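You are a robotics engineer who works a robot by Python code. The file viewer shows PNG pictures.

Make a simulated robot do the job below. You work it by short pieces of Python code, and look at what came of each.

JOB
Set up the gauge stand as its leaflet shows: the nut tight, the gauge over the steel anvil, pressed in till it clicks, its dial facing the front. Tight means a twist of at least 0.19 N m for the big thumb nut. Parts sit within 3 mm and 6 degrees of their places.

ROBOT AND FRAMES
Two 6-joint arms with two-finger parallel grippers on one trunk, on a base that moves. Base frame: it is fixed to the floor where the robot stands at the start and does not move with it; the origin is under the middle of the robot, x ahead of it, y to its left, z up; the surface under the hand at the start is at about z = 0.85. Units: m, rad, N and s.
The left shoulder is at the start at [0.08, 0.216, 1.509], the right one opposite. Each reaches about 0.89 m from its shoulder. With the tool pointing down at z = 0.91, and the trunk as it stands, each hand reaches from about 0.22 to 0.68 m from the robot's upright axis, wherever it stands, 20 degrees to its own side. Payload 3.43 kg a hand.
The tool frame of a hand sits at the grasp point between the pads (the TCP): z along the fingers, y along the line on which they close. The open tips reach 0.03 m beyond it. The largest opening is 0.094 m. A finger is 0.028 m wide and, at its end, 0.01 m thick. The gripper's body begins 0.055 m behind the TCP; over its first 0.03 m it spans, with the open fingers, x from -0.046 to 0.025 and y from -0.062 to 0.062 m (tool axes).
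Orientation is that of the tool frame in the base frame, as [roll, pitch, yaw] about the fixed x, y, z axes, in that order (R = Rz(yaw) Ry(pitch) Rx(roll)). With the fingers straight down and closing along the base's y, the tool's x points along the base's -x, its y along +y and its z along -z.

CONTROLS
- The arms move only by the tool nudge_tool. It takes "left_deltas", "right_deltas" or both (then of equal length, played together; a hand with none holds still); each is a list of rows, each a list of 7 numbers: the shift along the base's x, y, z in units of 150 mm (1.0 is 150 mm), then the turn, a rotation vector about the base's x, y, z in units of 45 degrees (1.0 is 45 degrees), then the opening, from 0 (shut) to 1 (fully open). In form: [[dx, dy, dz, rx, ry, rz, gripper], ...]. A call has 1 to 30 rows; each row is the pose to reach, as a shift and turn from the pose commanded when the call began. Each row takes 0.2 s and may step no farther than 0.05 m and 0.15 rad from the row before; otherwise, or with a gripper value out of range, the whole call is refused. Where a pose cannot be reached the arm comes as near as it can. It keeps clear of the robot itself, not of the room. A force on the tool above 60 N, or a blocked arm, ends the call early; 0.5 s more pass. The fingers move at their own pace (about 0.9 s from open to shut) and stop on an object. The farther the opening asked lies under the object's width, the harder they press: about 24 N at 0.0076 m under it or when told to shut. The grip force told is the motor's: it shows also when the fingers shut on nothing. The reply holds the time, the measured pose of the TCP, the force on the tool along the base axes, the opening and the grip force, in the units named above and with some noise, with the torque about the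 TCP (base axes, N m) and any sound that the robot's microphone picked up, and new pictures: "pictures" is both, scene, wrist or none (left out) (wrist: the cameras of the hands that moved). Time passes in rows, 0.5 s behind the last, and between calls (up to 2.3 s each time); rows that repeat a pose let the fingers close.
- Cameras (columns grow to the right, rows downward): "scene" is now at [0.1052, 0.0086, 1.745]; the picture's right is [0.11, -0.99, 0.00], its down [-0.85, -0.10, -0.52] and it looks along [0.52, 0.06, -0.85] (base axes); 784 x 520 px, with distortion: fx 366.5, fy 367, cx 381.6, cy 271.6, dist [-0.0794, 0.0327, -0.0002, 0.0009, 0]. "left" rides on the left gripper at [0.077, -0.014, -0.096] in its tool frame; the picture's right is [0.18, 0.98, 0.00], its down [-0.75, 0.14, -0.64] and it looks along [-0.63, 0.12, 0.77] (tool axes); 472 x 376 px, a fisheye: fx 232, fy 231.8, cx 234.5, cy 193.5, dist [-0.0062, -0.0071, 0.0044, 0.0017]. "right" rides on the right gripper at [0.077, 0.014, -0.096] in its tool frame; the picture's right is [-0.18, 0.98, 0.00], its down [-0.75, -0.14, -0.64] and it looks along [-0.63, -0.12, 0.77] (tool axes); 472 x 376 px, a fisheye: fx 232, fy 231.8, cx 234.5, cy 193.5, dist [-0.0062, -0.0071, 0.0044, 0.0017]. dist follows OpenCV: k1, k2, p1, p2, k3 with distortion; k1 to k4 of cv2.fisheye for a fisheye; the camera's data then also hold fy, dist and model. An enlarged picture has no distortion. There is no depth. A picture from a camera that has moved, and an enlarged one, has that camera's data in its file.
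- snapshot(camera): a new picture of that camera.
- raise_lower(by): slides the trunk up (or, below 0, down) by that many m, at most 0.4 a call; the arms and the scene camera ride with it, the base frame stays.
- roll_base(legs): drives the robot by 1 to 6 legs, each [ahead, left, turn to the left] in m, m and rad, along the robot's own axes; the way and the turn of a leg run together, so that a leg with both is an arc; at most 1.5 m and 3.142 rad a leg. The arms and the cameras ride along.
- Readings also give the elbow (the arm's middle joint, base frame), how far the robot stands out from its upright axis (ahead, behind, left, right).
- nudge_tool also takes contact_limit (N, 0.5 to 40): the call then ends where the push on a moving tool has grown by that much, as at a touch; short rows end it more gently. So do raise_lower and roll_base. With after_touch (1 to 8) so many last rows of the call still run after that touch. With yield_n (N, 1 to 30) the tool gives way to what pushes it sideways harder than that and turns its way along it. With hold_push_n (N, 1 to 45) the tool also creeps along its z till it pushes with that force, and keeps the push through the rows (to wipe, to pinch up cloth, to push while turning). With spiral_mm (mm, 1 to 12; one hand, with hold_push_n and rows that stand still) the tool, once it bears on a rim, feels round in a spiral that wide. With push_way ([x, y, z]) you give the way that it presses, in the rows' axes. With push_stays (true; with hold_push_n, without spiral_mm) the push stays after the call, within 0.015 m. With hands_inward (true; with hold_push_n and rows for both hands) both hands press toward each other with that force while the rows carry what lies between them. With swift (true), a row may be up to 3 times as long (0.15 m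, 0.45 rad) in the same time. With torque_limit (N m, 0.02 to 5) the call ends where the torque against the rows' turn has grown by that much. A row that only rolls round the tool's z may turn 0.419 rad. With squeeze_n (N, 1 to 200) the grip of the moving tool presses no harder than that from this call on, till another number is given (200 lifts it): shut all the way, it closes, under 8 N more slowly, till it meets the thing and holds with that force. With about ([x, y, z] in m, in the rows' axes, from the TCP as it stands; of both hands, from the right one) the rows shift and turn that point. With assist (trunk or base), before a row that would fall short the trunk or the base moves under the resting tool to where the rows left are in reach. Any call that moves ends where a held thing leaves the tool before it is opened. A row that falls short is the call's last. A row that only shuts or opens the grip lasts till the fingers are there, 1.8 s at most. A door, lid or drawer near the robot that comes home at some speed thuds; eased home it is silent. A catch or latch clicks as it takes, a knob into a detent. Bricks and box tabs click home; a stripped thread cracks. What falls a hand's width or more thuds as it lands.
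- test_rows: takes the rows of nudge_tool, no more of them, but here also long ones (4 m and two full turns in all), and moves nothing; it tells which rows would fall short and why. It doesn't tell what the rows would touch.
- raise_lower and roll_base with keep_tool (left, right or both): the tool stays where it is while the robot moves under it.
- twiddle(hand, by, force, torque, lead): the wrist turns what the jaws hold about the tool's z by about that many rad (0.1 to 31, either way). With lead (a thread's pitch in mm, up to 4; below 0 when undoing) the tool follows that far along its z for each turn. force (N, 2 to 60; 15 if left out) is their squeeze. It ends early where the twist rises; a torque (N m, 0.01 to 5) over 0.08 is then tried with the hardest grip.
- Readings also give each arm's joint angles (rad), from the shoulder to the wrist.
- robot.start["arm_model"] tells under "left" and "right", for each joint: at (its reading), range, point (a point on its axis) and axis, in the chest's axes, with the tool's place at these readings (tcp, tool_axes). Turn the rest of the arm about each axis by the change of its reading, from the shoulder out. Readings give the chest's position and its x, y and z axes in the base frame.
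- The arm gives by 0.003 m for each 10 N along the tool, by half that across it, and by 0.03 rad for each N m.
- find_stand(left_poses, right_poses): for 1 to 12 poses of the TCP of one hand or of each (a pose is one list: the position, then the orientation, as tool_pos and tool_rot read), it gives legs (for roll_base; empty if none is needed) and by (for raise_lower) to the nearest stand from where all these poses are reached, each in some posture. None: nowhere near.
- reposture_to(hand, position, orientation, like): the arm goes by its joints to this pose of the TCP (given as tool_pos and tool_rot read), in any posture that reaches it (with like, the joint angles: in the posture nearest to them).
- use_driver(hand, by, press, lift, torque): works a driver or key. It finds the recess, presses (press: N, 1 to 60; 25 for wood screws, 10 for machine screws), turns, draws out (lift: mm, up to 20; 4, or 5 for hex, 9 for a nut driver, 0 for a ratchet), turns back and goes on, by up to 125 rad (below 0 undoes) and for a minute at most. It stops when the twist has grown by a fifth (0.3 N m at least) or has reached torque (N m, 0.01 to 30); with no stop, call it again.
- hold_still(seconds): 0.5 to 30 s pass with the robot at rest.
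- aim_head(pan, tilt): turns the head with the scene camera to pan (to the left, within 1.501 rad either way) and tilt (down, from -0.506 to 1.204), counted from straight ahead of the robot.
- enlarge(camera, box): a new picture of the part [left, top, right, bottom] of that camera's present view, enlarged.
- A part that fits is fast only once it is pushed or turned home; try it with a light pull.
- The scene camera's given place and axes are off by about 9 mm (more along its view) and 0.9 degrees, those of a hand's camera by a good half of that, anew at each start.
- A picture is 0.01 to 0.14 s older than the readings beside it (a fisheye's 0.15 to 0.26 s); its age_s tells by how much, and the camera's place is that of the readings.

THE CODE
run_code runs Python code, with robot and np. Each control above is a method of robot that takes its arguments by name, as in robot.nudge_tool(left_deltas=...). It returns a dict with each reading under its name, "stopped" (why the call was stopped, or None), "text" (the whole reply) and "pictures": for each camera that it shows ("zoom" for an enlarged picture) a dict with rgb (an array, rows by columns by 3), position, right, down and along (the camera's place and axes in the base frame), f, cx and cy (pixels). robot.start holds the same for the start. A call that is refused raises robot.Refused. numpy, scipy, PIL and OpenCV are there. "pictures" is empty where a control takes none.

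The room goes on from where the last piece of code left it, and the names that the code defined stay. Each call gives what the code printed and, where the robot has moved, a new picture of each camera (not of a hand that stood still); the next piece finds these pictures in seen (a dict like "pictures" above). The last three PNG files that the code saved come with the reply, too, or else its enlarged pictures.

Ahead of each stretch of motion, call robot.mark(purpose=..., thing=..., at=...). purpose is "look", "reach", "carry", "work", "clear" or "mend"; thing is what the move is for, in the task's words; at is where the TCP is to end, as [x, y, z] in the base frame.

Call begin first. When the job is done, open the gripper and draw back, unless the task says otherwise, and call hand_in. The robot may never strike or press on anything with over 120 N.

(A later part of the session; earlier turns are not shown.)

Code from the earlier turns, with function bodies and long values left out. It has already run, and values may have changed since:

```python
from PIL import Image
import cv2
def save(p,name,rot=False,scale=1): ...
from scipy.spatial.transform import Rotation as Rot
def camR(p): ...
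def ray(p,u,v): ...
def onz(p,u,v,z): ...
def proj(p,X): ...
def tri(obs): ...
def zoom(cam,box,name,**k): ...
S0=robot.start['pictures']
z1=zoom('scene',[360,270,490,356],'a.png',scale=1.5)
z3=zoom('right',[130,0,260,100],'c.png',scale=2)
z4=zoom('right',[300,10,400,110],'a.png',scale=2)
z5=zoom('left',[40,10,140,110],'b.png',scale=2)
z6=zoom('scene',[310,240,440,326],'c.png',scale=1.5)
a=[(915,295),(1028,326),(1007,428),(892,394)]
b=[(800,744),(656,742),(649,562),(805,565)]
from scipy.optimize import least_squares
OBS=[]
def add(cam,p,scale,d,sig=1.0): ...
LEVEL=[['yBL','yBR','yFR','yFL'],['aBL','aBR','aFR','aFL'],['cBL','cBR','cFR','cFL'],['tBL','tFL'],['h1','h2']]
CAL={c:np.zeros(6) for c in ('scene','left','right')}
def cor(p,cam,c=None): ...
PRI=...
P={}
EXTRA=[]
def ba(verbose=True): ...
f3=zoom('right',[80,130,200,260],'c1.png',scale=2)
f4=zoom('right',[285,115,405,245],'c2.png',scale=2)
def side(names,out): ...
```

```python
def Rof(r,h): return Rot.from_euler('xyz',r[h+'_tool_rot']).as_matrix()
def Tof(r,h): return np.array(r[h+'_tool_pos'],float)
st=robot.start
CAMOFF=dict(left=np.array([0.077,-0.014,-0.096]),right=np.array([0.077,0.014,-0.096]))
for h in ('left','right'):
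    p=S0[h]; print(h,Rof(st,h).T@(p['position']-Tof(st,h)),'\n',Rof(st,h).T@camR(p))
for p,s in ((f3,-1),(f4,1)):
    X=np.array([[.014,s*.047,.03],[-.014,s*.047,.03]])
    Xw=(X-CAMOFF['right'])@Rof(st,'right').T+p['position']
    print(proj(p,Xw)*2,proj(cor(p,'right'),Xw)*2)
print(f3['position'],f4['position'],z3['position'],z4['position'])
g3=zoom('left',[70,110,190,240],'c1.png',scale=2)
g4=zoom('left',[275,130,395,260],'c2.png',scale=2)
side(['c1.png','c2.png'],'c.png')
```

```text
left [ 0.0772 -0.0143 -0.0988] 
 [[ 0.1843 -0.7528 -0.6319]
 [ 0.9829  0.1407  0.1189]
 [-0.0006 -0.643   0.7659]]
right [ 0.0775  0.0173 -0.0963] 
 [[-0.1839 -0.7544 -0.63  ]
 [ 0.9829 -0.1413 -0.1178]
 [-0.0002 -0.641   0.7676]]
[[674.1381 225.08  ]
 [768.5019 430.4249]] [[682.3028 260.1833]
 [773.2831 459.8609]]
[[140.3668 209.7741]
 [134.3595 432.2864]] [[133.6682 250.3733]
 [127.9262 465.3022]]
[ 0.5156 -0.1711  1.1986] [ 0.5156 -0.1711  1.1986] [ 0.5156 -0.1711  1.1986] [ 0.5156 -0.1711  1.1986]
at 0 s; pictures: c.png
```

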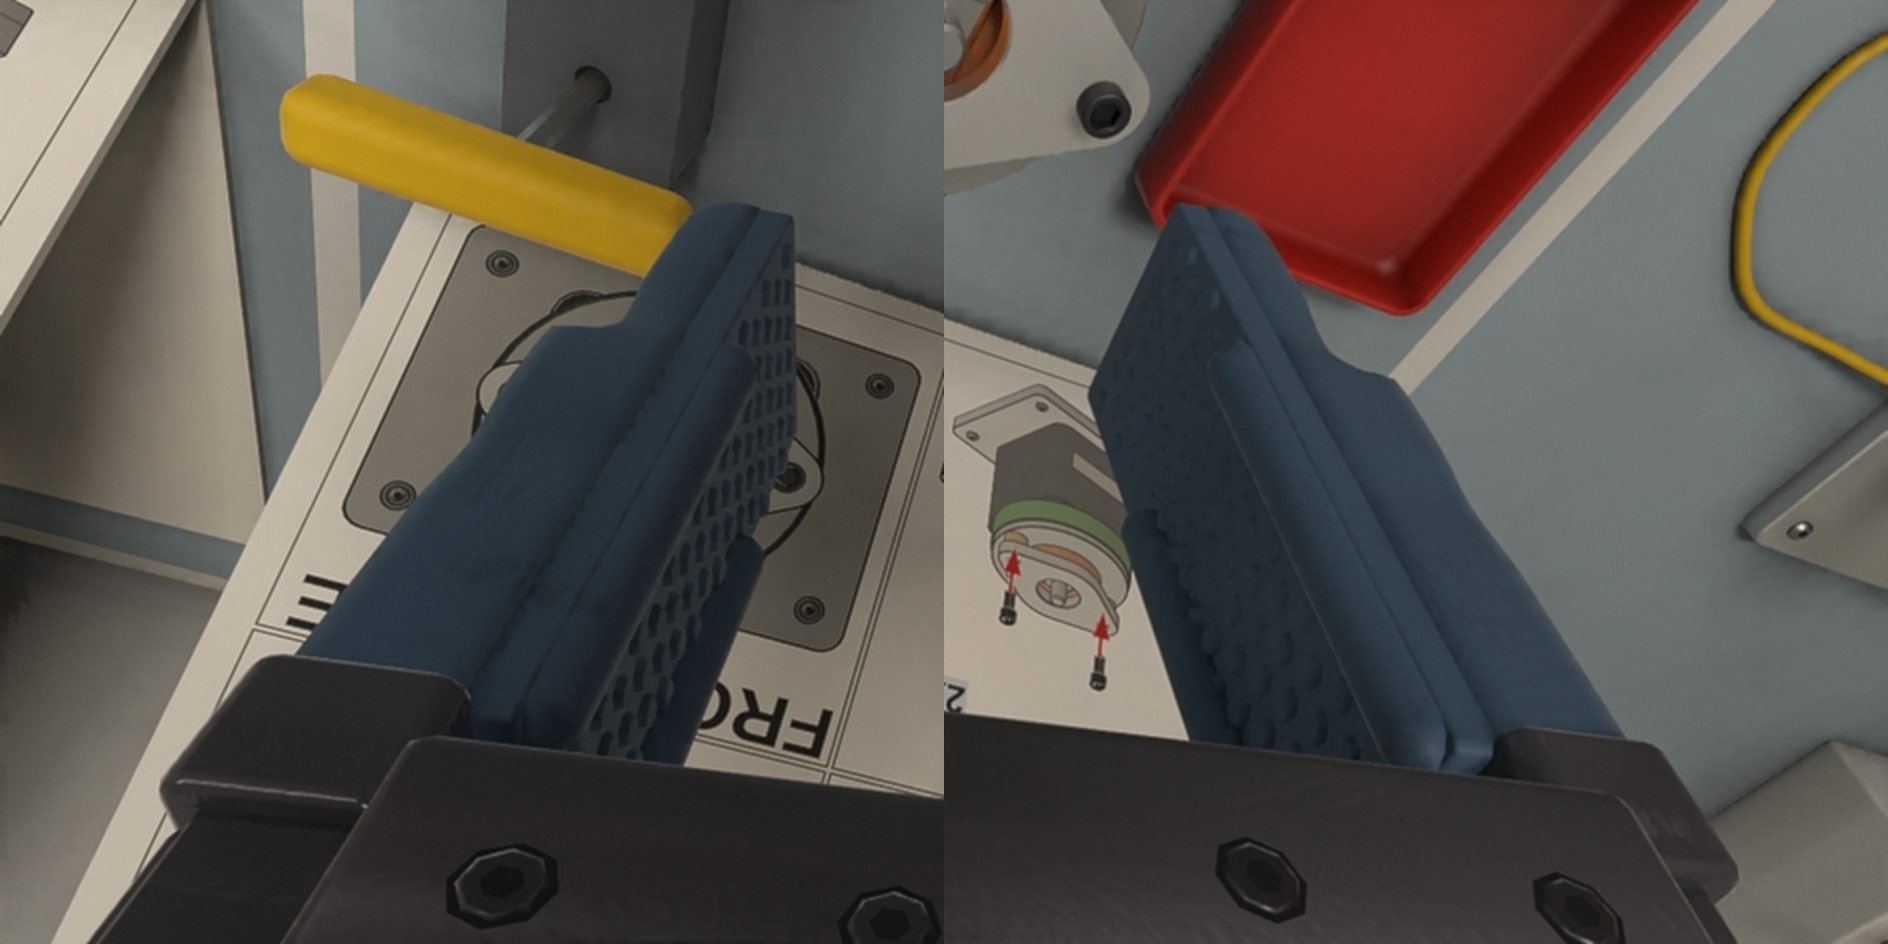

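```python
def toolcam(h):
    s=1 if h=='right' else -1
    R=np.array([[-s*0.1841,-0.7536,-0.631],[0.9829,-s*0.141,-s*0.1183],[0,-0.642,0.7667]]); U,_,Vt=np.linalg.svd(R); return U@Vt
FING={'right':[(f3,675,228,1,-1),(f3,763,425,-1,-1),(f4,133,222,1,1),(f4,127,435,-1,1)],'left':[(g3,793,216,1,-1),(g3,796,425,-1,-1),(g4,238,204,1,1),(g4,146,396,-1,1)]}
CAMOFF=dict(left=np.array([0.077,-0.0143,-0.096]),right=np.array([0.077,0.0143,-0.096]))
def fing(C,X):
    r=[]
    for h,L in FING.items():
        for p,u,v,sx,sy in L:
            l=toolcam(h).T@(np.array([sx*.0133,sy*.047,.03])-CAMOFF[h])-C[h][:3]; l=Rot.from_rotvec(C[h][3:]).as_matrix().T@l
            n=np.array([((u+.5)/2-.5-p['cx'])/p['f'],((v+.5)/2-.5-p['cy'])/p['f']])
            r+=list((l[:2]/l[2]-n)*l[2]/np.array([0.0005,0.001]))
    return np.array(r)
EXTRA[:]=[fing]
ba()
def Rtool(yaw,tilt=0):  # yaw in deg about z; tilt: tool z leans toward the yaw direction (camera side goes under)
    return Rot.from_euler('z',yaw,degrees=True).as_matrix()@Rot.from_euler('y',-tilt,degrees=True).as_matrix()@np.diag([-1.,1,-1])
CMD={'left':[np.array([0.5828,0.23,1.102]),Rtool(0),1.0],'right':[np.array([0.5923,-0.1873,1.103]),Rtool(0),1.0]}
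def path(h,wps,v=0.04,w=0.12,n=None,smooth=True):
    # wps: list of (T,R,g); smooth eased path through them
    pts=[tuple(CMD[h])]+[tuple(x) for x in wps]
    L=[max(np.linalg.norm(b[0]-a[0])/v,Rot.from_matrix(b[1]@a[1].T).magnitude()/w,1e-3) for a,b in zip(pts,pts[1:])]
    cs=np.r_[0,np.cumsum(L)]; n=n or int(min(30,max(2,np.ceil(cs[-1]+2))))
    wv=np.ones(n)
    if n>=5: wv[[0,-1]]=.35; wv[[1,-2]]=.75
    ss=np.cumsum(wv)/wv.sum()*cs[-1]
    def at(s):
        s=min(max(s,0),cs[-1]); i=min(np.searchsorted(cs,s,side='right')-1,len(L)-1); t=(s-cs[i])/L[i]; a,b=pts[i],pts[i+1]
        return a[0]+t*(b[0]-a[0]),Rot.from_rotvec(t*Rot.from_matrix(b[1]@a[1].T).as_rotvec()).as_matrix()@a[1],a[2]+t*(b[2]-a[2])
    out=[]
    for s in ss:
        T,R,g=at(s); k=min(1.0,s,cs[-1]-s)
        if smooth and k>1e-6:
            q=[at(s+d) for d in np.linspace(-k,k,7)]; T=np.mean([x[0] for x in q],0); R=Rot.from_matrix([x[1] for x in q]).mean().as_matrix()
        out.append((T,R,g))
    return out
def rows(h,poses):
    T0,R0,_=CMD[h]
    return [[float(x) for x in np.r_[(T-T0)/.15,Rot.from_matrix(R@R0.T).as_rotvec()/(np.pi/4),np.clip(g,0,1)]] for T,R,g in poses]
LOG=[]
def show(r,hs):
    print('t',r['t'],'stopped:',r['stopped'])
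    for h in hs:
        print(h,'pos',Tof(r,h),'err',(Tof(r,h)-CMD[h][0])*1000,'rot err deg',np.degrees(Rot.from_matrix(Rof(r,h)@CMD[h][1].T).as_rotvec()).round(2),'F',r[h+'_force'],'M',r[h+'_torque'],'open',r[h+'_opening'],r[h+'_gripper_force'],r[h+'_joint angles'])
    for k in r:
        if k not in st: print(k,':',r[k])
def run(poses,**k):
    r=robot.nudge_tool(**{h+'_deltas':rows(h,p) for h,p in poses.items()},**k)
    for h,p in poses.items():
        if r['stopped'] is None and not any(x in k for x in ('hold_push_n','yield_n')): CMD[h]=[p[-1][0].copy(),p[-1][1].copy(),p[-1][2]]
        else: CMD[h]=[Tof(r,h),Rof(r,h),p[-1][2]]
    LOG.append((r,{h:[c[0].copy(),c[1].copy()] for h,c in CMD.items()})); show(r,poses); return r
cc=np.mean([P[n] for n in ('cBL','cBR','cFR','cFL')],0); cd=(P['cBL']+P['cFL']-P['cBR']-P['cFR']); cyaw=np.degrees(np.arctan2(cd[1],cd[0])); print(cc,cyaw,np.linalg.norm(cd)/2)
hole=np.mean([P[n] for n in ('yBL','yBR','yFR','yFL')],0); print(hole)
Rg=Rtool(cyaw-180,-45); print(Rg)
u=np.array([np.cos(np.radians(cyaw)),np.sin(np.radians(cyaw)),0])
Tg=np.r_[cc[:2],0.883]-0.012*u
Ri=Rtool(-11.2,45); Ti=hole+np.array([-.021,.004,.047])
seq=[(Tg+[0,-0.02,0.07],Rg,.6),(Tg,Rg,.6),(Tg+[0,0,.1],Rg,0),(Ti+[0,0,.06],Ri,0),(Ti,Ri,0)]
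print(robot.test_rows(right_deltas=rows('right',seq))['text'])
# leaflet corners
sc=cor(S0['scene'],'scene')
print(onz(sc,402,276,.85),onz(sc,549,314,.85))
```

```text
scene [ 0.0037  0.0005  0.0059 -0.0004  0.0211 -0.0118] [0.0044 0.0039 0.002  0.0042 0.0047 0.0034]
left [-0.0023  0.0023 -0.0016 -0.0104  0.0024 -0.0039] [0.0006 0.0009 0.0008 0.0054 0.0033 0.0027]
right [-0.0004  0.0012 -0.0012  0.0109  0.0051 -0.0074] [0.0008 0.001  0.0008 0.0055 0.0044 0.0035]
aBL [ 0.5315 -0.0193  0.8667] [0.0011 0.0008 0.0019]
aBR [ 0.5335 -0.0336  0.8667] [0.0011 0.0009 0.0019]
aFL [ 0.5174 -0.021   0.8667] [0.0011 0.0009 0.0019]
aFR [ 0.5193 -0.0353  0.8667] [0.0011 0.0009 0.0019]
bush [ 0.6041 -0.0169  0.8747] [0.0012 0.0008 0.002 ]
cBL [0.4599 0.0254 0.8748] [0.0011 0.0009 0.0019]
cBR [ 0.4651 -0.0431  0.8748] [0.0011 0.0009 0.0019]
cFL [0.4362 0.0238 0.8748] [0.0012 0.001  0.0019]
cFR [ 0.4413 -0.0447  0.8748] [0.0011 0.001  0.0019]
h1 [0.5522 0.1091 0.8869] [0.0012 0.0008 0.0021]
h2 [0.5882 0.1023 0.887 ] [0.0012 0.0008 0.0021]
leaf [ 0.6421 -0.0119  0.8567] [0.0013 0.0008 0.0023]
tBL [0.4543 0.0488 0.8705] [0.0012 0.0009 0.0019]
tFL [0.4382 0.0476 0.8705] [0.0012 0.001  0.0019]
yBL [ 0.5611 -0.1739  0.8908] [0.0012 0.001  0.0022]
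yBR [ 0.555  -0.2065  0.8908] [0.0012 0.0011 0.0022]
yFL [ 0.5285 -0.1674  0.8908] [0.0011 0.0009 0.0022]
yFR [ 0.5221 -0.2001  0.8908] [0.0011 0.001  0.0022]
rms 0.305236524178196 []
[ 0.4506 -0.0096  0.8748] 94.28163704856257 0.06867298467792785
[ 0.5417 -0.187   0.8908]
[[-0.0528  0.9972 -0.0528]
 [ 0.7051  0.0747  0.7051]
 [ 0.7071  0.     -0.7071]]
every row is in reach
[ 0.6466 -0.0132  0.85  ] [ 0.5773 -0.4234  0.85  ]
at 0 s; pictures: scene
```

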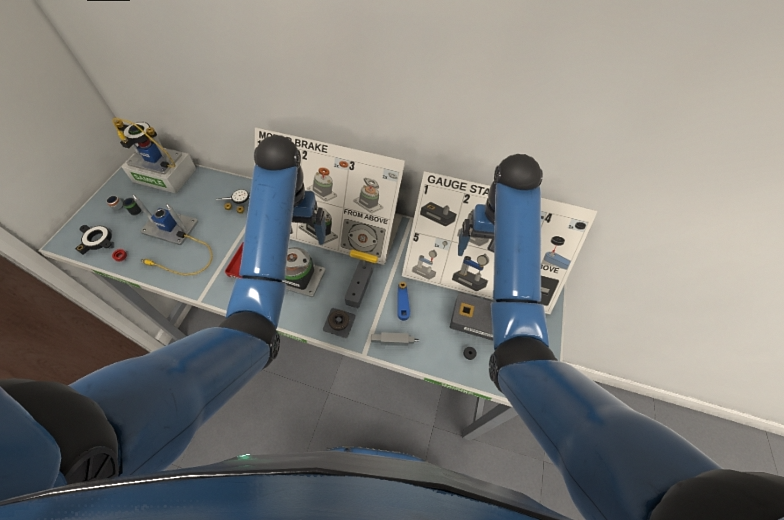

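```python
Tg=np.r_[cc[:2],0.885]-0.010*u
robot.mark(purpose='reach',thing='column',at=Tg.tolist())
Tp=Tg-0.02*u+[0,0,0.055]
r=run({'right':path('right',[(Tp,Rg,0.6)])})
h='right'
def around(cam,X,half,name,scale=2,pic=None,rot=False):
    p=pic or robot.snapshot(camera=cam)['pictures'][cam]
    c=proj(cor(p,cam),X)[0]; H,W=p['rgb'].shape[:2]
    hw,hh=(half,half) if cam!='scene' else (half*1.5,half)
    b=[max(0,c[0]-hw),max(0,c[1]-hh),min(W,c[0]+hw),min(H,c[1]+hh)]
    return zoom(cam,b,name,scale=scale,rot=rot)
k1=around('right',cc,95,'a.png')
k2=zoom('scene',[395,160,605,320],'b.png',scale=1.5)
print(Rof(r,h).T@(k1['position']-Tof(r,h)),Rg.T@(k1['position']-Tp))
```

```text
t 3.6 stopped: None
right pos [ 0.4548 -0.0377  0.9387] err [ 1.9219  1.8568 -1.3   ] rot err deg [ 0.21 -0.09  0.09] F [0.5, -0.5, -0.6] M [-0.01, -0.02, 0.03] open 0.056 0.0 [-0.084, 0.103, 0.0, 1.37, 0.791, -1.492, 1.504]
right joints allow a turn about the tool's z of : [1.396, -4.363]
[ 0.0762  0.0128 -0.0958] [ 0.0762  0.0146 -0.094 ]
at 4 s; pictures: scene, right, a.png, b.png
```

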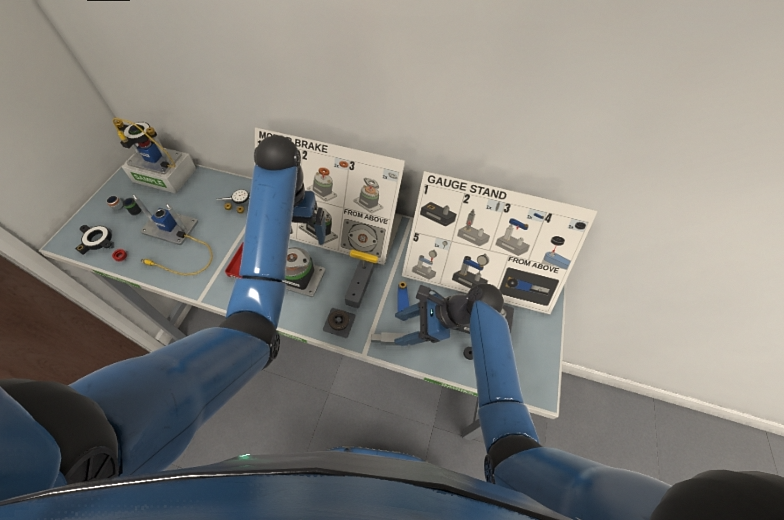

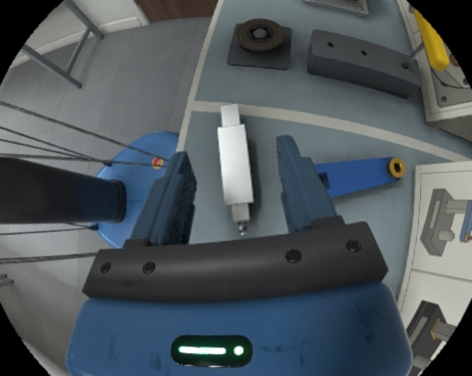

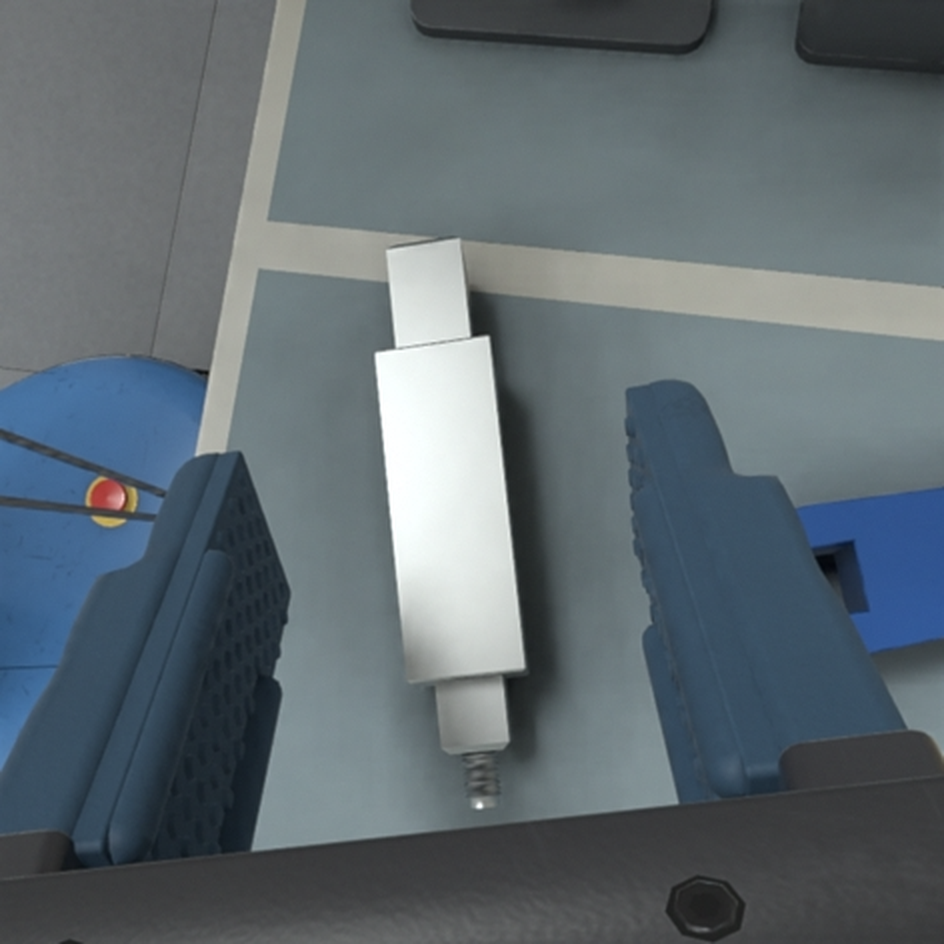

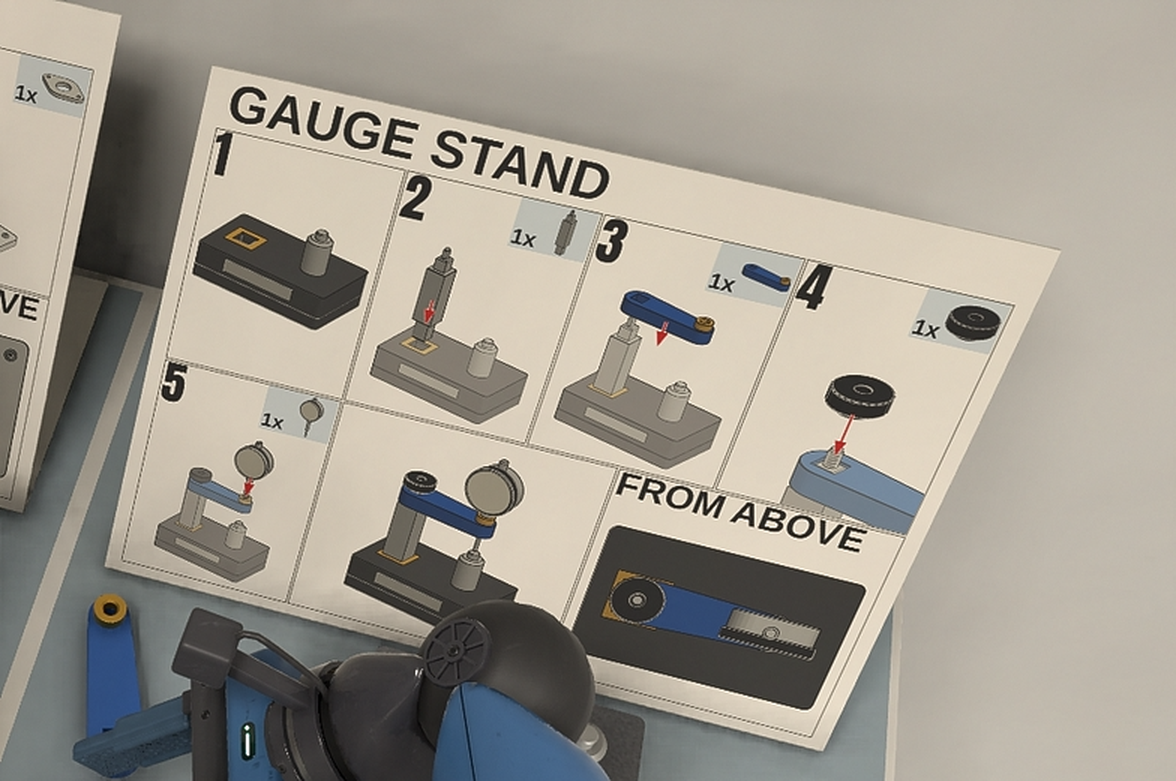

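```python
add('right',k1,2,dict(cBL=(489,336),cFL=(375,353),cBR=(525,669),cFR=(407,682),tBL=(460,238),tFL=(387,249),aBL=(855,540),aBR=(870,611)))
k3=zoom('right',[310,30,450,200],'a.png',scale=2)
for n in ('h1','h2','bush','leaf'): print(n,proj(cor(k3,'right'),P[n])*2)
print(r['text'])
```

```text
h1 [[252.6431 565.8551]]
h2 [[348.9971 567.113 ]]
bush [[409.9908 861.3684]]
leaf [[473.0592 853.3345]]
t: 3.6
left_tool_pos: [0.582, 0.23, 1.1007]
left_tool_rot: [3.141, 0.002, 3.141]
left_force: [0.0, -0.1, -0.4]
left_torque: [0.01, 0.04, -0.03]
left_opening: 0.0942
left_gripper_force: 0.0
left_joint angles: [0.028, 0.478, 0.0, 1.534, 0.0, -2.011, -0.028]
left_elbow: [0.2805, 0.2219, 1.2036]
right_tool_pos: [0.4548, -0.0377, 0.9387]
right_tool_rot: [3.139, -0.789, 1.649]
right_force: [0.5, -0.5, -0.6]
right_torque: [-0.01, -0.02, 0.03]
right_opening: 0.056
right_gripper_force: 0.0
right_joint angles: [-0.084, 0.103, 0.0, 1.37, 0.791, -1.492, 1.504]
right_elbow: [0.1555, -0.2116, 1.1533]
right joints allow a turn about the tool's z of: [1.396, -4.363]
trunk travel left (down, up): [-0.84, 0.0]
robot x, y, heading: [0.0009, -0.0029, 0.004]
stands out: [0.629, 0.332, 0.305, 0.304]
chest position: [0.0001, -0.0012, 1.5084]
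chest axes: [[1.0, 0.0, -0.0001], [0.0, 1.0, 0.0], [0.0001, 0.0, 1.0]]
head pan, tilt: [0.115, 1.019]
at 4 s; pictures: a.png
```

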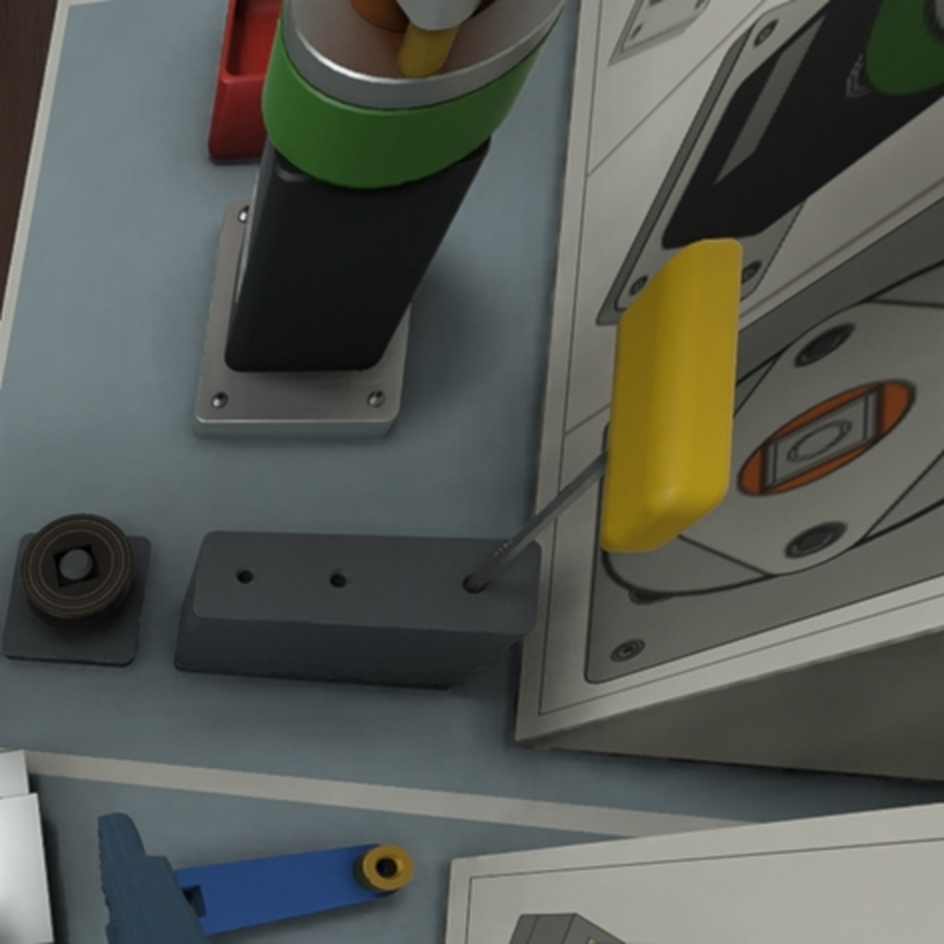

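```python
add('right',k3,2,dict(h1=(245,576),h2=(338,579),bush=(388,867),leaf=(452,859)))
VIEW={}
def vkey(cam,p): return (cam,)+tuple(np.round(p['position'],4))
def cor(p,cam,c=None):
    c=(CAL[cam] if c is None else c)+VIEW.get(vkey(cam,p),0)
    R=camR(p); U,_,Vt=np.linalg.svd(R); R=U@Vt
    q=dict(p); q['position']=np.array(p['position'])+R@c[:3]; R2=R@Rot.from_rotvec(c[3:]).as_matrix()
    q['right'],q['down'],q['along']=R2.T; return q
def ba(verbose=True,only=None):
    cams=list(CAL); names=sorted({o[2] for o in OBS if len({vkey(k[0],k[1]) for k in OBS if k[2]==o[2]})>1})
    for n in names:
        if n not in P: P[n]=tri([(cor(o[1],o[0]),o[3],o[4]) for o in OBS if o[2]==n])[0]
    ob=[o for o in OBS if o[2] in names]; vs=sorted({vkey(o[0],o[1]) for o in ob}); N=3*len(names)
    x0=np.concatenate([CAL[c] for c in cams]+[P[n] for n in names]+[np.zeros(6*len(vs))])
    pre=[]
    for o in ob:
        p=o[1]; R=camR(p); U,_,Vt=np.linalg.svd(R); R=U@Vt
        d=np.linalg.inv(camR(p))@ray(p,o[3],o[4])[1]; pre.append((R,np.array(p['position']),d[:2]/d[2],p['f']/o[5]*1.6))
    Rs=np.array([k[0] for k in pre]);Ts=np.array([k[1] for k in pre]);Ns=np.array([k[2] for k in pre]);Ws=np.array([k[3] for k in pre])
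    ci=np.array([cams.index(o[0]) for o in ob]); ni=np.array([names.index(o[2]) for o in ob]); vi=np.array([vs.index(vkey(o[0],o[1])) for o in ob])
    def res(x):
        C=x[:18].reshape(3,6); X=x[18:18+N].reshape(-1,3); V=x[18+N:].reshape(-1,6); CC=C[ci]+V[vi]; dR=Rot.from_rotvec(CC[:,3:]).as_matrix()
        l=np.einsum('nji,nj->ni',Rs,X[ni]-Ts)-CC[:,:3]; l=np.einsum('nji,nj->ni',dR,l)
        r=[((l[:,:2]/l[:,2:]-Ns)*Ws[:,None]).ravel(),(V/np.array([.0008]*3+[.0015]*3)).ravel()]
        for i,c in enumerate(cams): r.append(C[i]/PRI[c])
        for L in LEVEL:
            zz=np.array([X[names.index(n),2] for n in L if n in names]); r.append((zz-zz.mean())/0.0002)
        for f in EXTRA: r.append(np.atleast_1d(f(dict(zip(cams,C)),dict(zip(names,X)))))
        return np.concatenate(r)
    s=least_squares(res,x0,x_scale=0.01,loss='soft_l1',f_scale=2.0)
    cov=np.linalg.inv(s.jac.T@s.jac); sd=np.sqrt(np.diag(cov))
    for i,c in enumerate(cams): CAL[c]=s.x[6*i:6*i+6]; print(c,CAL[c],sd[6*i:6*i+6])
    for i,k in enumerate(vs): VIEW[k]=s.x[18+N+6*i:24+N+6*i]; print(k[0],np.array(k[1:]),VIEW[k])
    for i,n in enumerate(names):
        P[n]=s.x[18+3*i:21+3*i]
        if verbose and (only is None or n in only): print(n,P[n],sd[18+3*i:21+3*i])
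    r=res(s.x)[:2*len(ob)].reshape(-1,2); print('rms',np.sqrt((r**2).mean()),[(o[0],o[2],k.round(1)) for o,k in zip(ob,r) if np.linalg.norm(k)>2.5])
ba(); print(fing(CAL,None))
```

```text
scene [ 0.0013 -0.0027  0.0026 -0.0067  0.0223 -0.008 ] [0.0034 0.0035 0.0027 0.0038 0.0039 0.0032]
left [-0.0025  0.0029 -0.0014 -0.0042  0.0034  0.0018] [0.0006 0.0007 0.0008 0.0036 0.0031 0.0029]
right [ 0.0007  0.0011 -0.0023  0.0087 -0.0002 -0.0132] [0.0006 0.0007 0.0008 0.0038 0.003  0.0036]
left [0.505  0.2157 1.1989] [ 0.0009 -0.0001  0.0006 -0.0002  0.0008  0.0004]
right [ 0.4684 -0.051   1.0603] [ 0.0009  0.0011 -0.0017 -0.0013  0.0021 -0.0076]
right [ 0.5156 -0.1711  1.1986] [ 0.     -0.0017 -0.0004  0.0029 -0.0015  0.003 ]
scene [0.1052 0.0086 1.745 ] [ 0.     -0.0001  0.     -0.0002  0.0004 -0.0002]
aBL [ 0.5293 -0.0188  0.8628] [0.0008 0.0008 0.0017]
aBR [ 0.5312 -0.0332  0.8628] [0.0009 0.0008 0.0017]
aFL [ 0.515  -0.0204  0.8627] [0.0008 0.0008 0.0017]
aFR [ 0.5169 -0.0348  0.8627] [0.0008 0.0008 0.0017]
bush [ 0.6024 -0.0166  0.8703] [0.001  0.0008 0.0018]
cBL [0.4575 0.0265 0.8715] [0.0008 0.0008 0.0017]
cBR [ 0.4623 -0.0425  0.8714] [0.0008 0.0008 0.0017]
cFL [0.4336 0.0249 0.8715] [0.0008 0.0009 0.0017]
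cFR [ 0.4384 -0.0441  0.8714] [0.0008 0.0009 0.0017]
h1 [0.5506 0.1103 0.883 ] [0.0009 0.0009 0.0018]
h2 [0.5868 0.1033 0.8831] [0.0009 0.0009 0.0018]
leaf [ 0.6405 -0.0117  0.852 ] [0.0011 0.0008 0.0019]
tBL [0.4518 0.0501 0.8677] [0.0008 0.0009 0.0017]
tFL [0.4357 0.0491 0.8677] [0.0008 0.0009 0.0017]
yBL [ 0.5589 -0.1746  0.8865] [0.001  0.001  0.0019]
yBR [ 0.5527 -0.2075  0.8863] [0.0011 0.0011 0.0019]
yFL [ 0.526  -0.1679  0.8865] [0.001  0.001  0.0019]
yFR [ 0.5195 -0.201   0.8865] [0.001  0.0011 0.0019]
rms 0.5951754778204839 [('right', 'leaf', array([-0.8, -2.5]))]
[ 0.94    0.1088  0.4441 -0.2692 -1.0247  0.6241 -1.1527  0.0888 -0.6226 -0.0646 -0.6884  0.9144 -0.0503 -0.1868  0.5651 -0.1172]
at 4 s; pictures: none, as the robot has not moved
```

```python
for p in (k1,k3,seen['right'],robot.snapshot(camera='right')['pictures']['right']):
    print(p['position'],p['age_s'] if 'age_s' in p else None,np.degrees(Rot.from_matrix(camR(p)@toolcam('right').T@Rg.T).as_rotvec()))
s=robot.snapshot(camera='right'); print(s['text'])
k1b=around('right',cc,95,'a.png'); print(k1['cx'],k1['cy'],k1['f'],k1b['cx'],k1b['cy'],k1b['f'])
k3b=zoom('right',[310,30,450,200],'b.png',scale=2)
print(cv2.phaseCorrelate(k3['rgb'].mean(2),k3b['rgb'].mean(2)))
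def fk(h,q,r):
    m=st['arm_model'][h]; T=np.array(m['tcp']); R=np.array(m['tool_axes']).T
    for i in reversed(range(7)):
        a=np.array(m['axis'][i]); 
        if np.linalg.norm(a)<.5: continue
        Q=Rot.from_rotvec(a/np.linalg.norm(a)*(q[i]-m['at'][i])).as_matrix(); p=np.array(m['point'][i]); T=p+Q@(T-p); R=Q@R
    C=np.array(r['chest axes']).T
    return np.array(r['chest position'])+C@T,C@R
T,R=fk('right',r['right_joint angles'],r); print(T,Tof(r,'right'),Tp,np.degrees(Rot.from_matrix(R@Rg.T).as_rotvec()),k1['position']-Rg@CAMOFF['right'])
```

```text
[ 0.4684 -0.051   1.0603] 0.256 [ 0.2023 -0.0514  0.105 ]
[ 0.4684 -0.051   1.0603] 0.256 [ 0.2023 -0.0514  0.105 ]
[ 0.4684 -0.051   1.0603] 0.256 [ 0.2023 -0.0514  0.105 ]
[ 0.4684 -0.051   1.0603] 0.256 [ 0.2023 -0.0514  0.105 ]
taken
223.0 316.5 482.9 228.7 318.8 482.3
((-0.0002459773662906173, -0.0022785999440770865), 0.9871704574115937)
[ 0.4548 -0.0394  0.9395] [ 0.4548 -0.0377  0.9387] [ 0.4529 -0.0396  0.94  ] [ 0.1715 -0.2844  0.0218] [ 0.4531 -0.0387  0.938 ]
at 4 s; pictures: a.png, b.png
```

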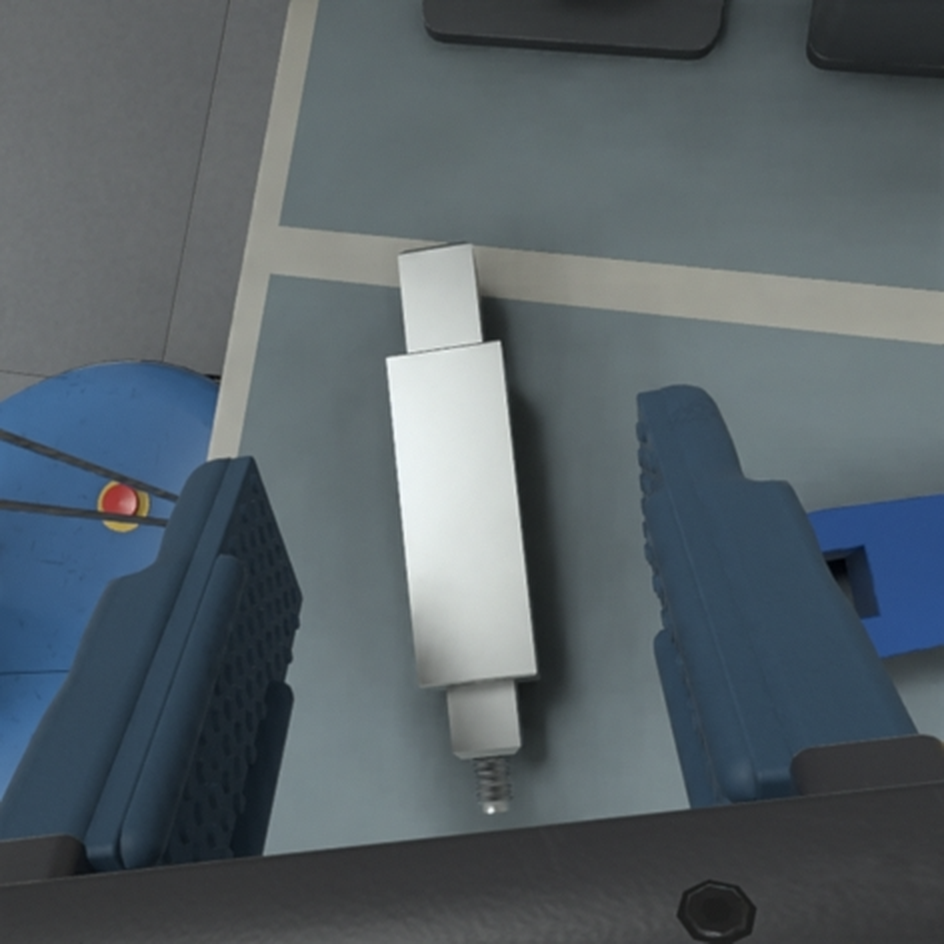

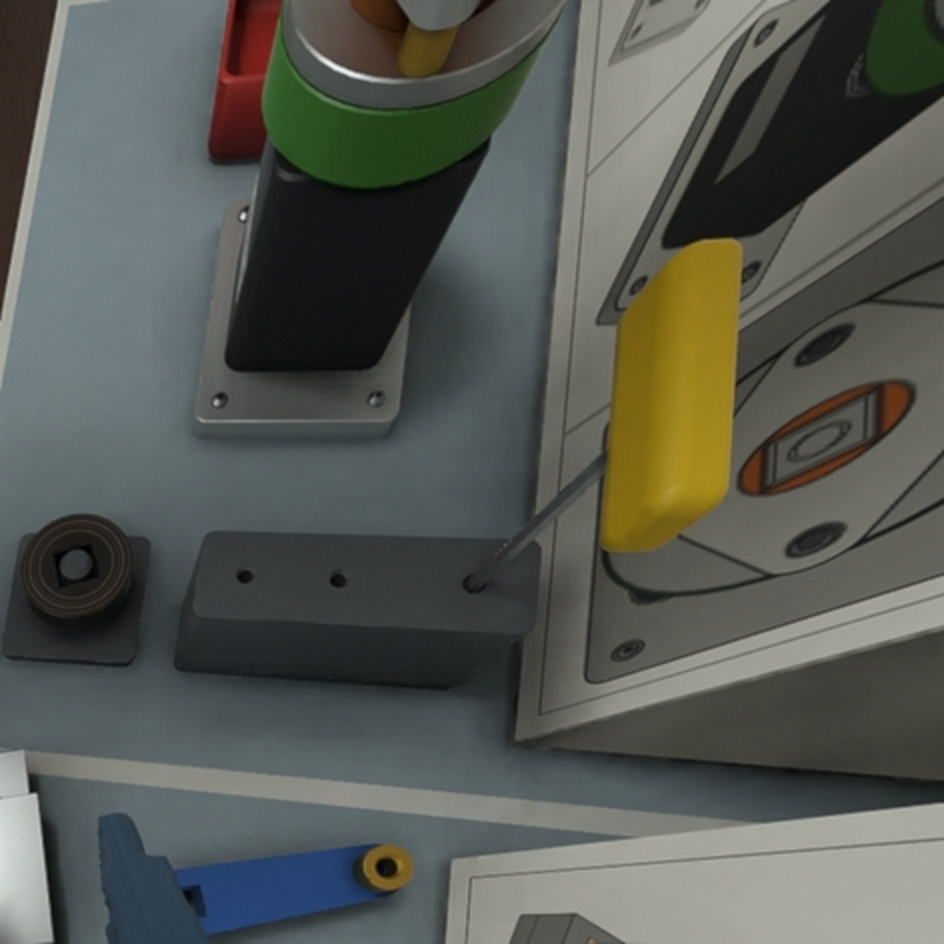

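```python
CMD['right'][0]=CMD['right'][0]+np.array([.001,.0007,-.0008])
cyaw=94.0; Rg=Rtool(cyaw-180,-45); u=np.array([np.cos(np.radians(cyaw)),np.sin(np.radians(cyaw)),0])
Tg=np.array([0.4485,-0.009,0.8832])-0.010*u
pp=path('right',[(Tg,Rg,0.6)],v=0.018)
pp+= [(Tg,Rg,0.6),(Tg,Rg,0.0)]
r=run({'right':pp})
def est(r,h,p=None):
    L=[Tof(r,h),fk(h,r[h+'_joint angles'],r)[0]]
    p=p or robot.snapshot(camera=h)['pictures'][h]
    L.append(p['position']-Rof(r,h)@CAMOFF[h]); print('read/fk/cam - cmd (mm)',[((x-CMD[h][0])*1000).round(1) for x in L]); return np.mean(L,0)
est(r,'right')
k4=around('right',cc+[0,0.005,0],105,'a.png')
k5=around('scene',cc,40,'b.png',scale=1.5)
```

```text
t 6.0 stopped: None
right pos [ 0.4482 -0.0215  0.8839] err [-0.9976 -2.5244  0.7   ] rot err deg [-0.25 -0.08  0.19] F [-0.2, 0.0, 1.0] M [-0.01, -0.03, 0.0] open 0.028 23.9 [-0.134, 0.141, 0.0, 1.138, 0.813, -1.319, 1.403]
left_mean force : [-0.1, -0.44, -0.22]
right_mean force : [-0.31, -0.25, 0.74]
right joints allow a turn about the tool's z of : [1.571, -4.363]
read/fk/cam - cmd (mm) [array([-1. , -2.5,  0.7]), array([-1.5, -2.8, -0.2]), array([-2.2, -0.6, -0.3])]
at 6 s; pictures: scene, right, a.png, b.png
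```

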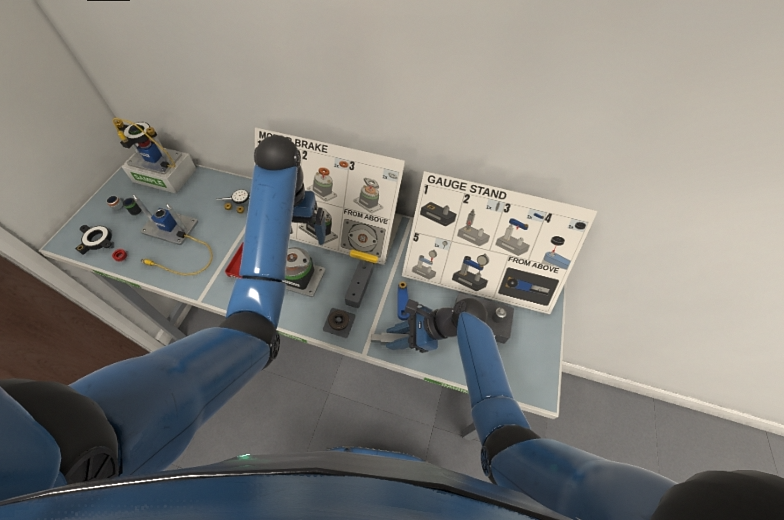

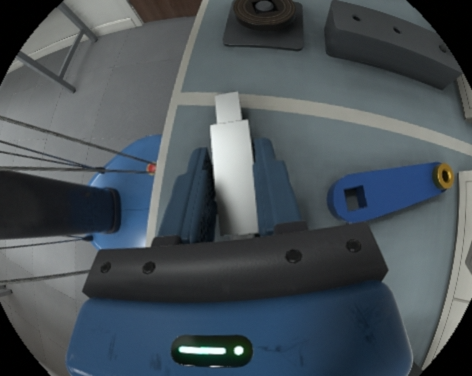

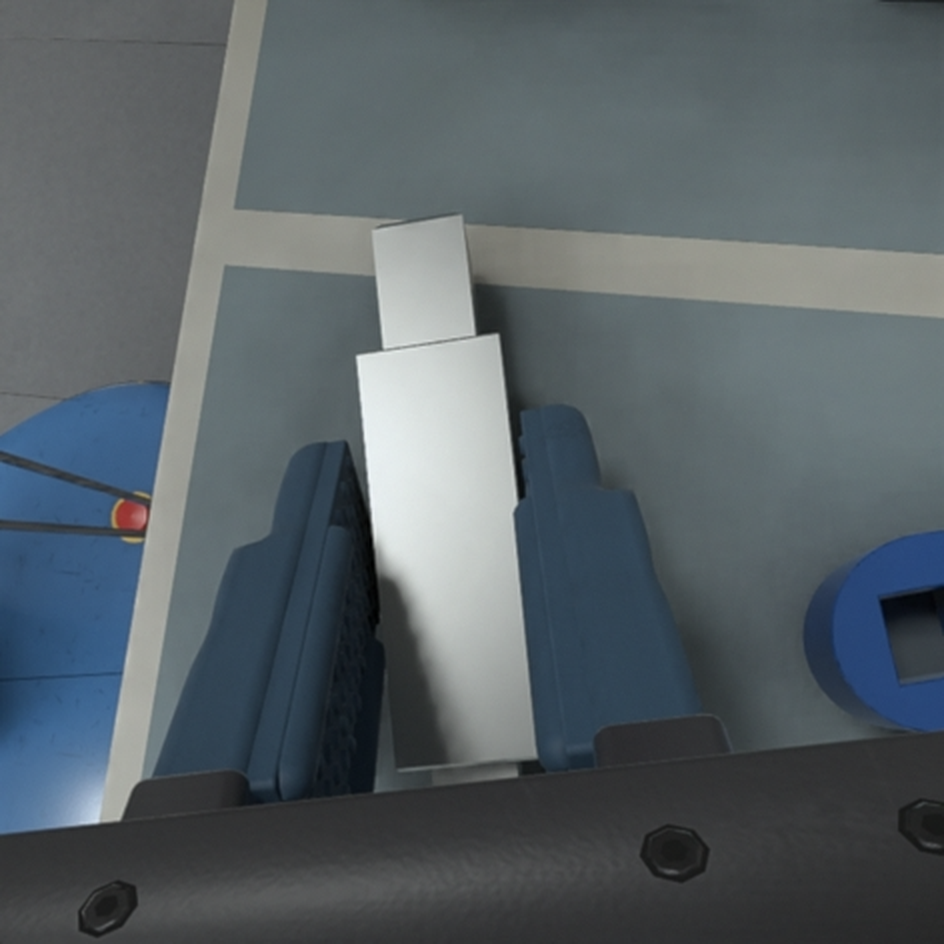

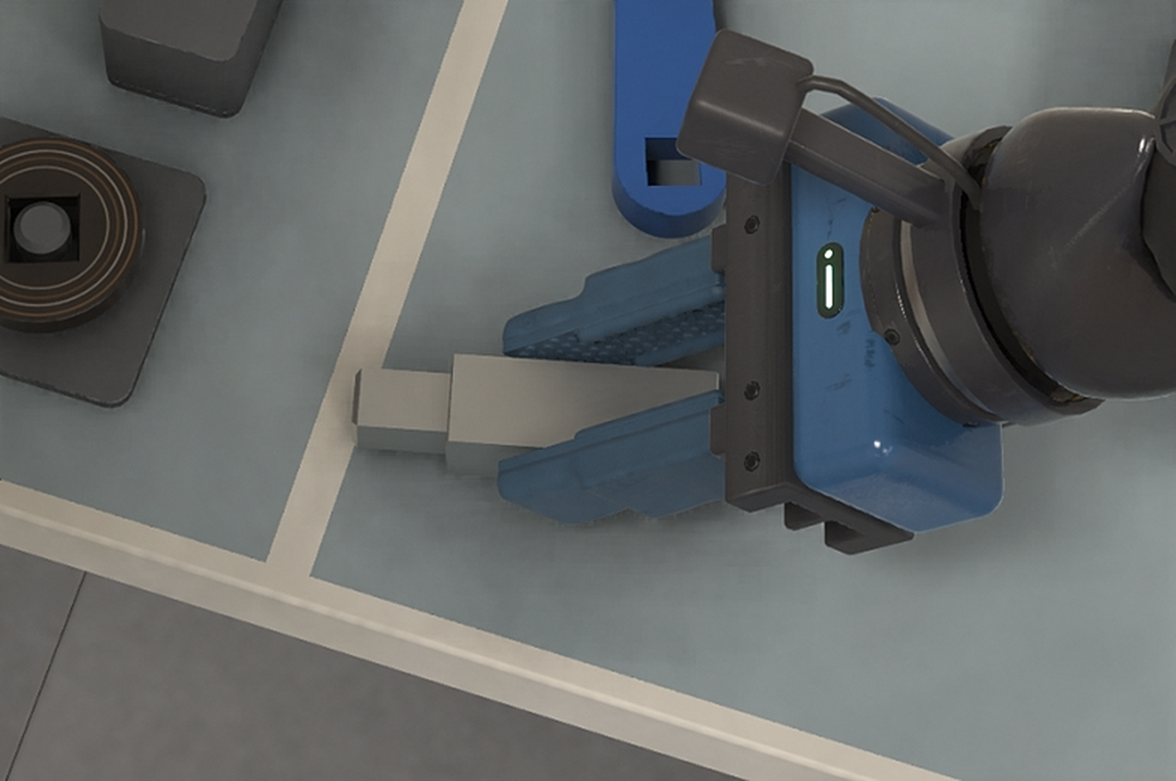

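```python
k6=zoom('right',[185,135,285,240],'a.png',scale=2.4)
k7=around('scene',cc,15,'b.png',scale=1.5)
def tcam(p,h):
    q=dict(p); c=CAL[h]; R=toolcam(h); q['position']=CAMOFF[h]+R@c[:3]; q['right'],q['down'],q['along']=(R@Rot.from_rotvec(c[3:]).as_matrix()).T; return q
def mir(q):
    m=dict(q)
    for k in ('position','right','down','along'): m[k]=q[k]*np.array([1,-1,1])
    return m
def px(u,v,s=2): return (u+.5)/s-.5,(v+.5)/s-.5
for a,b in (((675,228),(133,222)),((763,425),(127,435)),((642,392),(171,372)),((726,565),(163,560)),((604,372),(200,345))):
    print(tri([(tcam(f3,'right'),*px(*a)),(mir(tcam(f4,'right')),*px(*b))]))
q=cor(k4,'right')
for n,(a,b) in dict(BL=(498,334),FL=(356,355),FR=(395,769),BR=(541,759)).items(): print(n,onz(q,*px(a,b),0.8725))
```

```text
(array([ 0.0134, -0.0476,  0.0305]), [0.0002, 0.0002])
(array([-0.0143, -0.0479,  0.0312]), [0.0001, 0.0001])
(array([ 0.01  , -0.0453,  0.0055]), [0.0004, 0.0004])
(array([-0.0127, -0.0455,  0.0053]), [0.0004, 0.0004])
(array([ 0.013 , -0.0475,  0.0049]), [0.0002, 0.0002])
BL [0.4571 0.0255 0.8725]
FL [0.4331 0.0243 0.8725]
FR [ 0.4368 -0.0447  0.8725]
BR [ 0.4601 -0.044   0.8725]
at 6 s; pictures: a.png, b.png
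```

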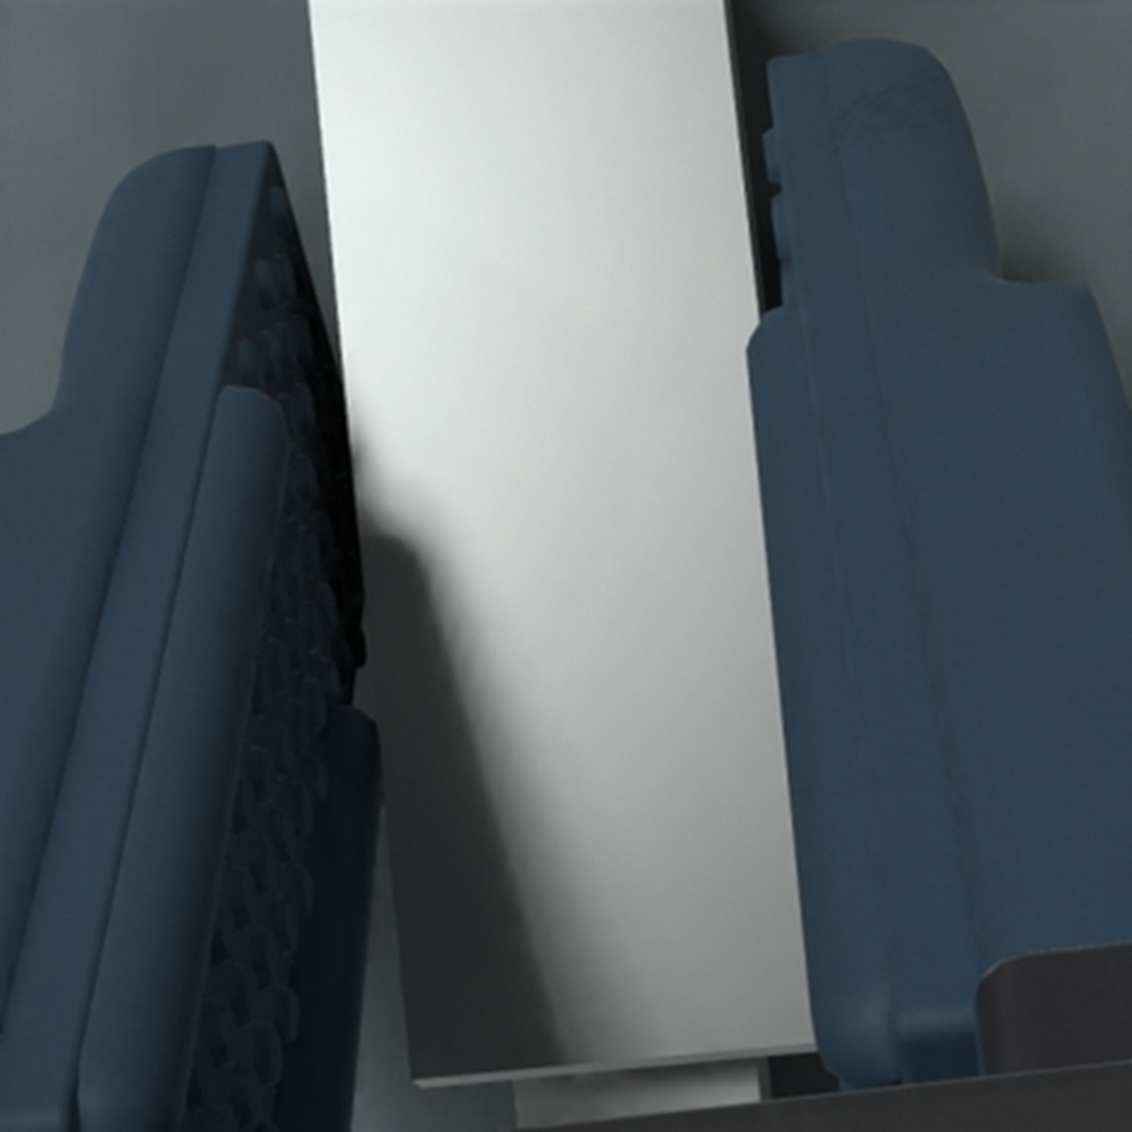

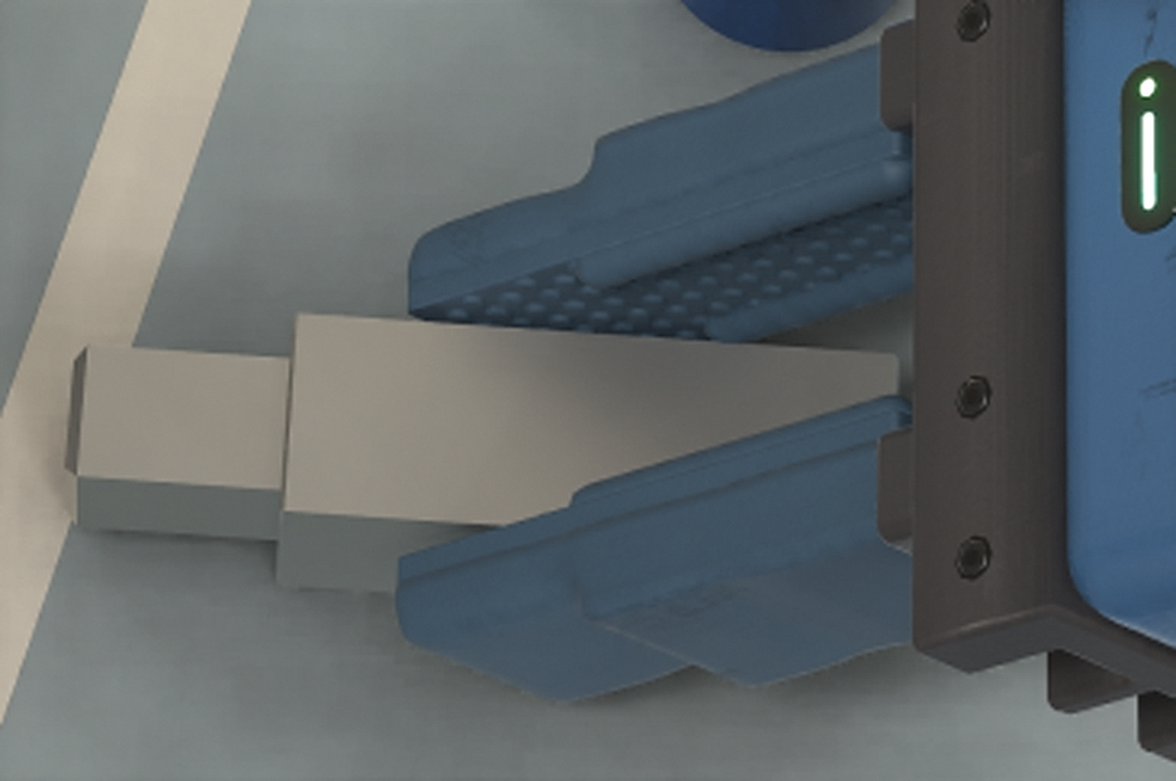

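```python
CMD['right'][0]=CMD['right'][0]+np.array([-.001,-.001,0.0002])
Tg=CMD['right'][0]+np.array([0,0.001,0.0036])
robot.mark(purpose='mend',thing='column',at=Tg.tolist())
T0=CMD['right'][0].copy()
r=run({'right':[(T0,Rg,0.38),(Tg,Rg,0.38),(Tg,Rg,0.0)]})
est(r,'right')
k6=zoom('right',[165,80,305,245],'a.png',scale=2)
k7=around('scene',cc,15,'b.png',scale=1.5)
k8=zoom('right',[315,140,465,240],'c.png',scale=2)
```

```text
t 7.2 stopped: None
right pos [ 0.4485 -0.0179  0.8854] err [ 0.3024  1.0756 -1.6   ] rot err deg [-0.24 -0.16  0.11] F [-0.2, -0.3, 0.7] M [-0.07, -0.07, 0.04] open 0.0238 23.6 [-0.14, 0.138, 0.0, 1.155, 0.81, -1.325, 1.417]
right joints allow a turn about the tool's z of : [1.571, -4.363]
read/fk/cam - cmd (mm) [array([ 0.3,  1.1, -1.6]), array([-0.1, -0.7, -0.5]), array([-1.1,  0.6, -1.4])]
at 7 s; pictures: scene, right, a.png, b.png, c.png
```

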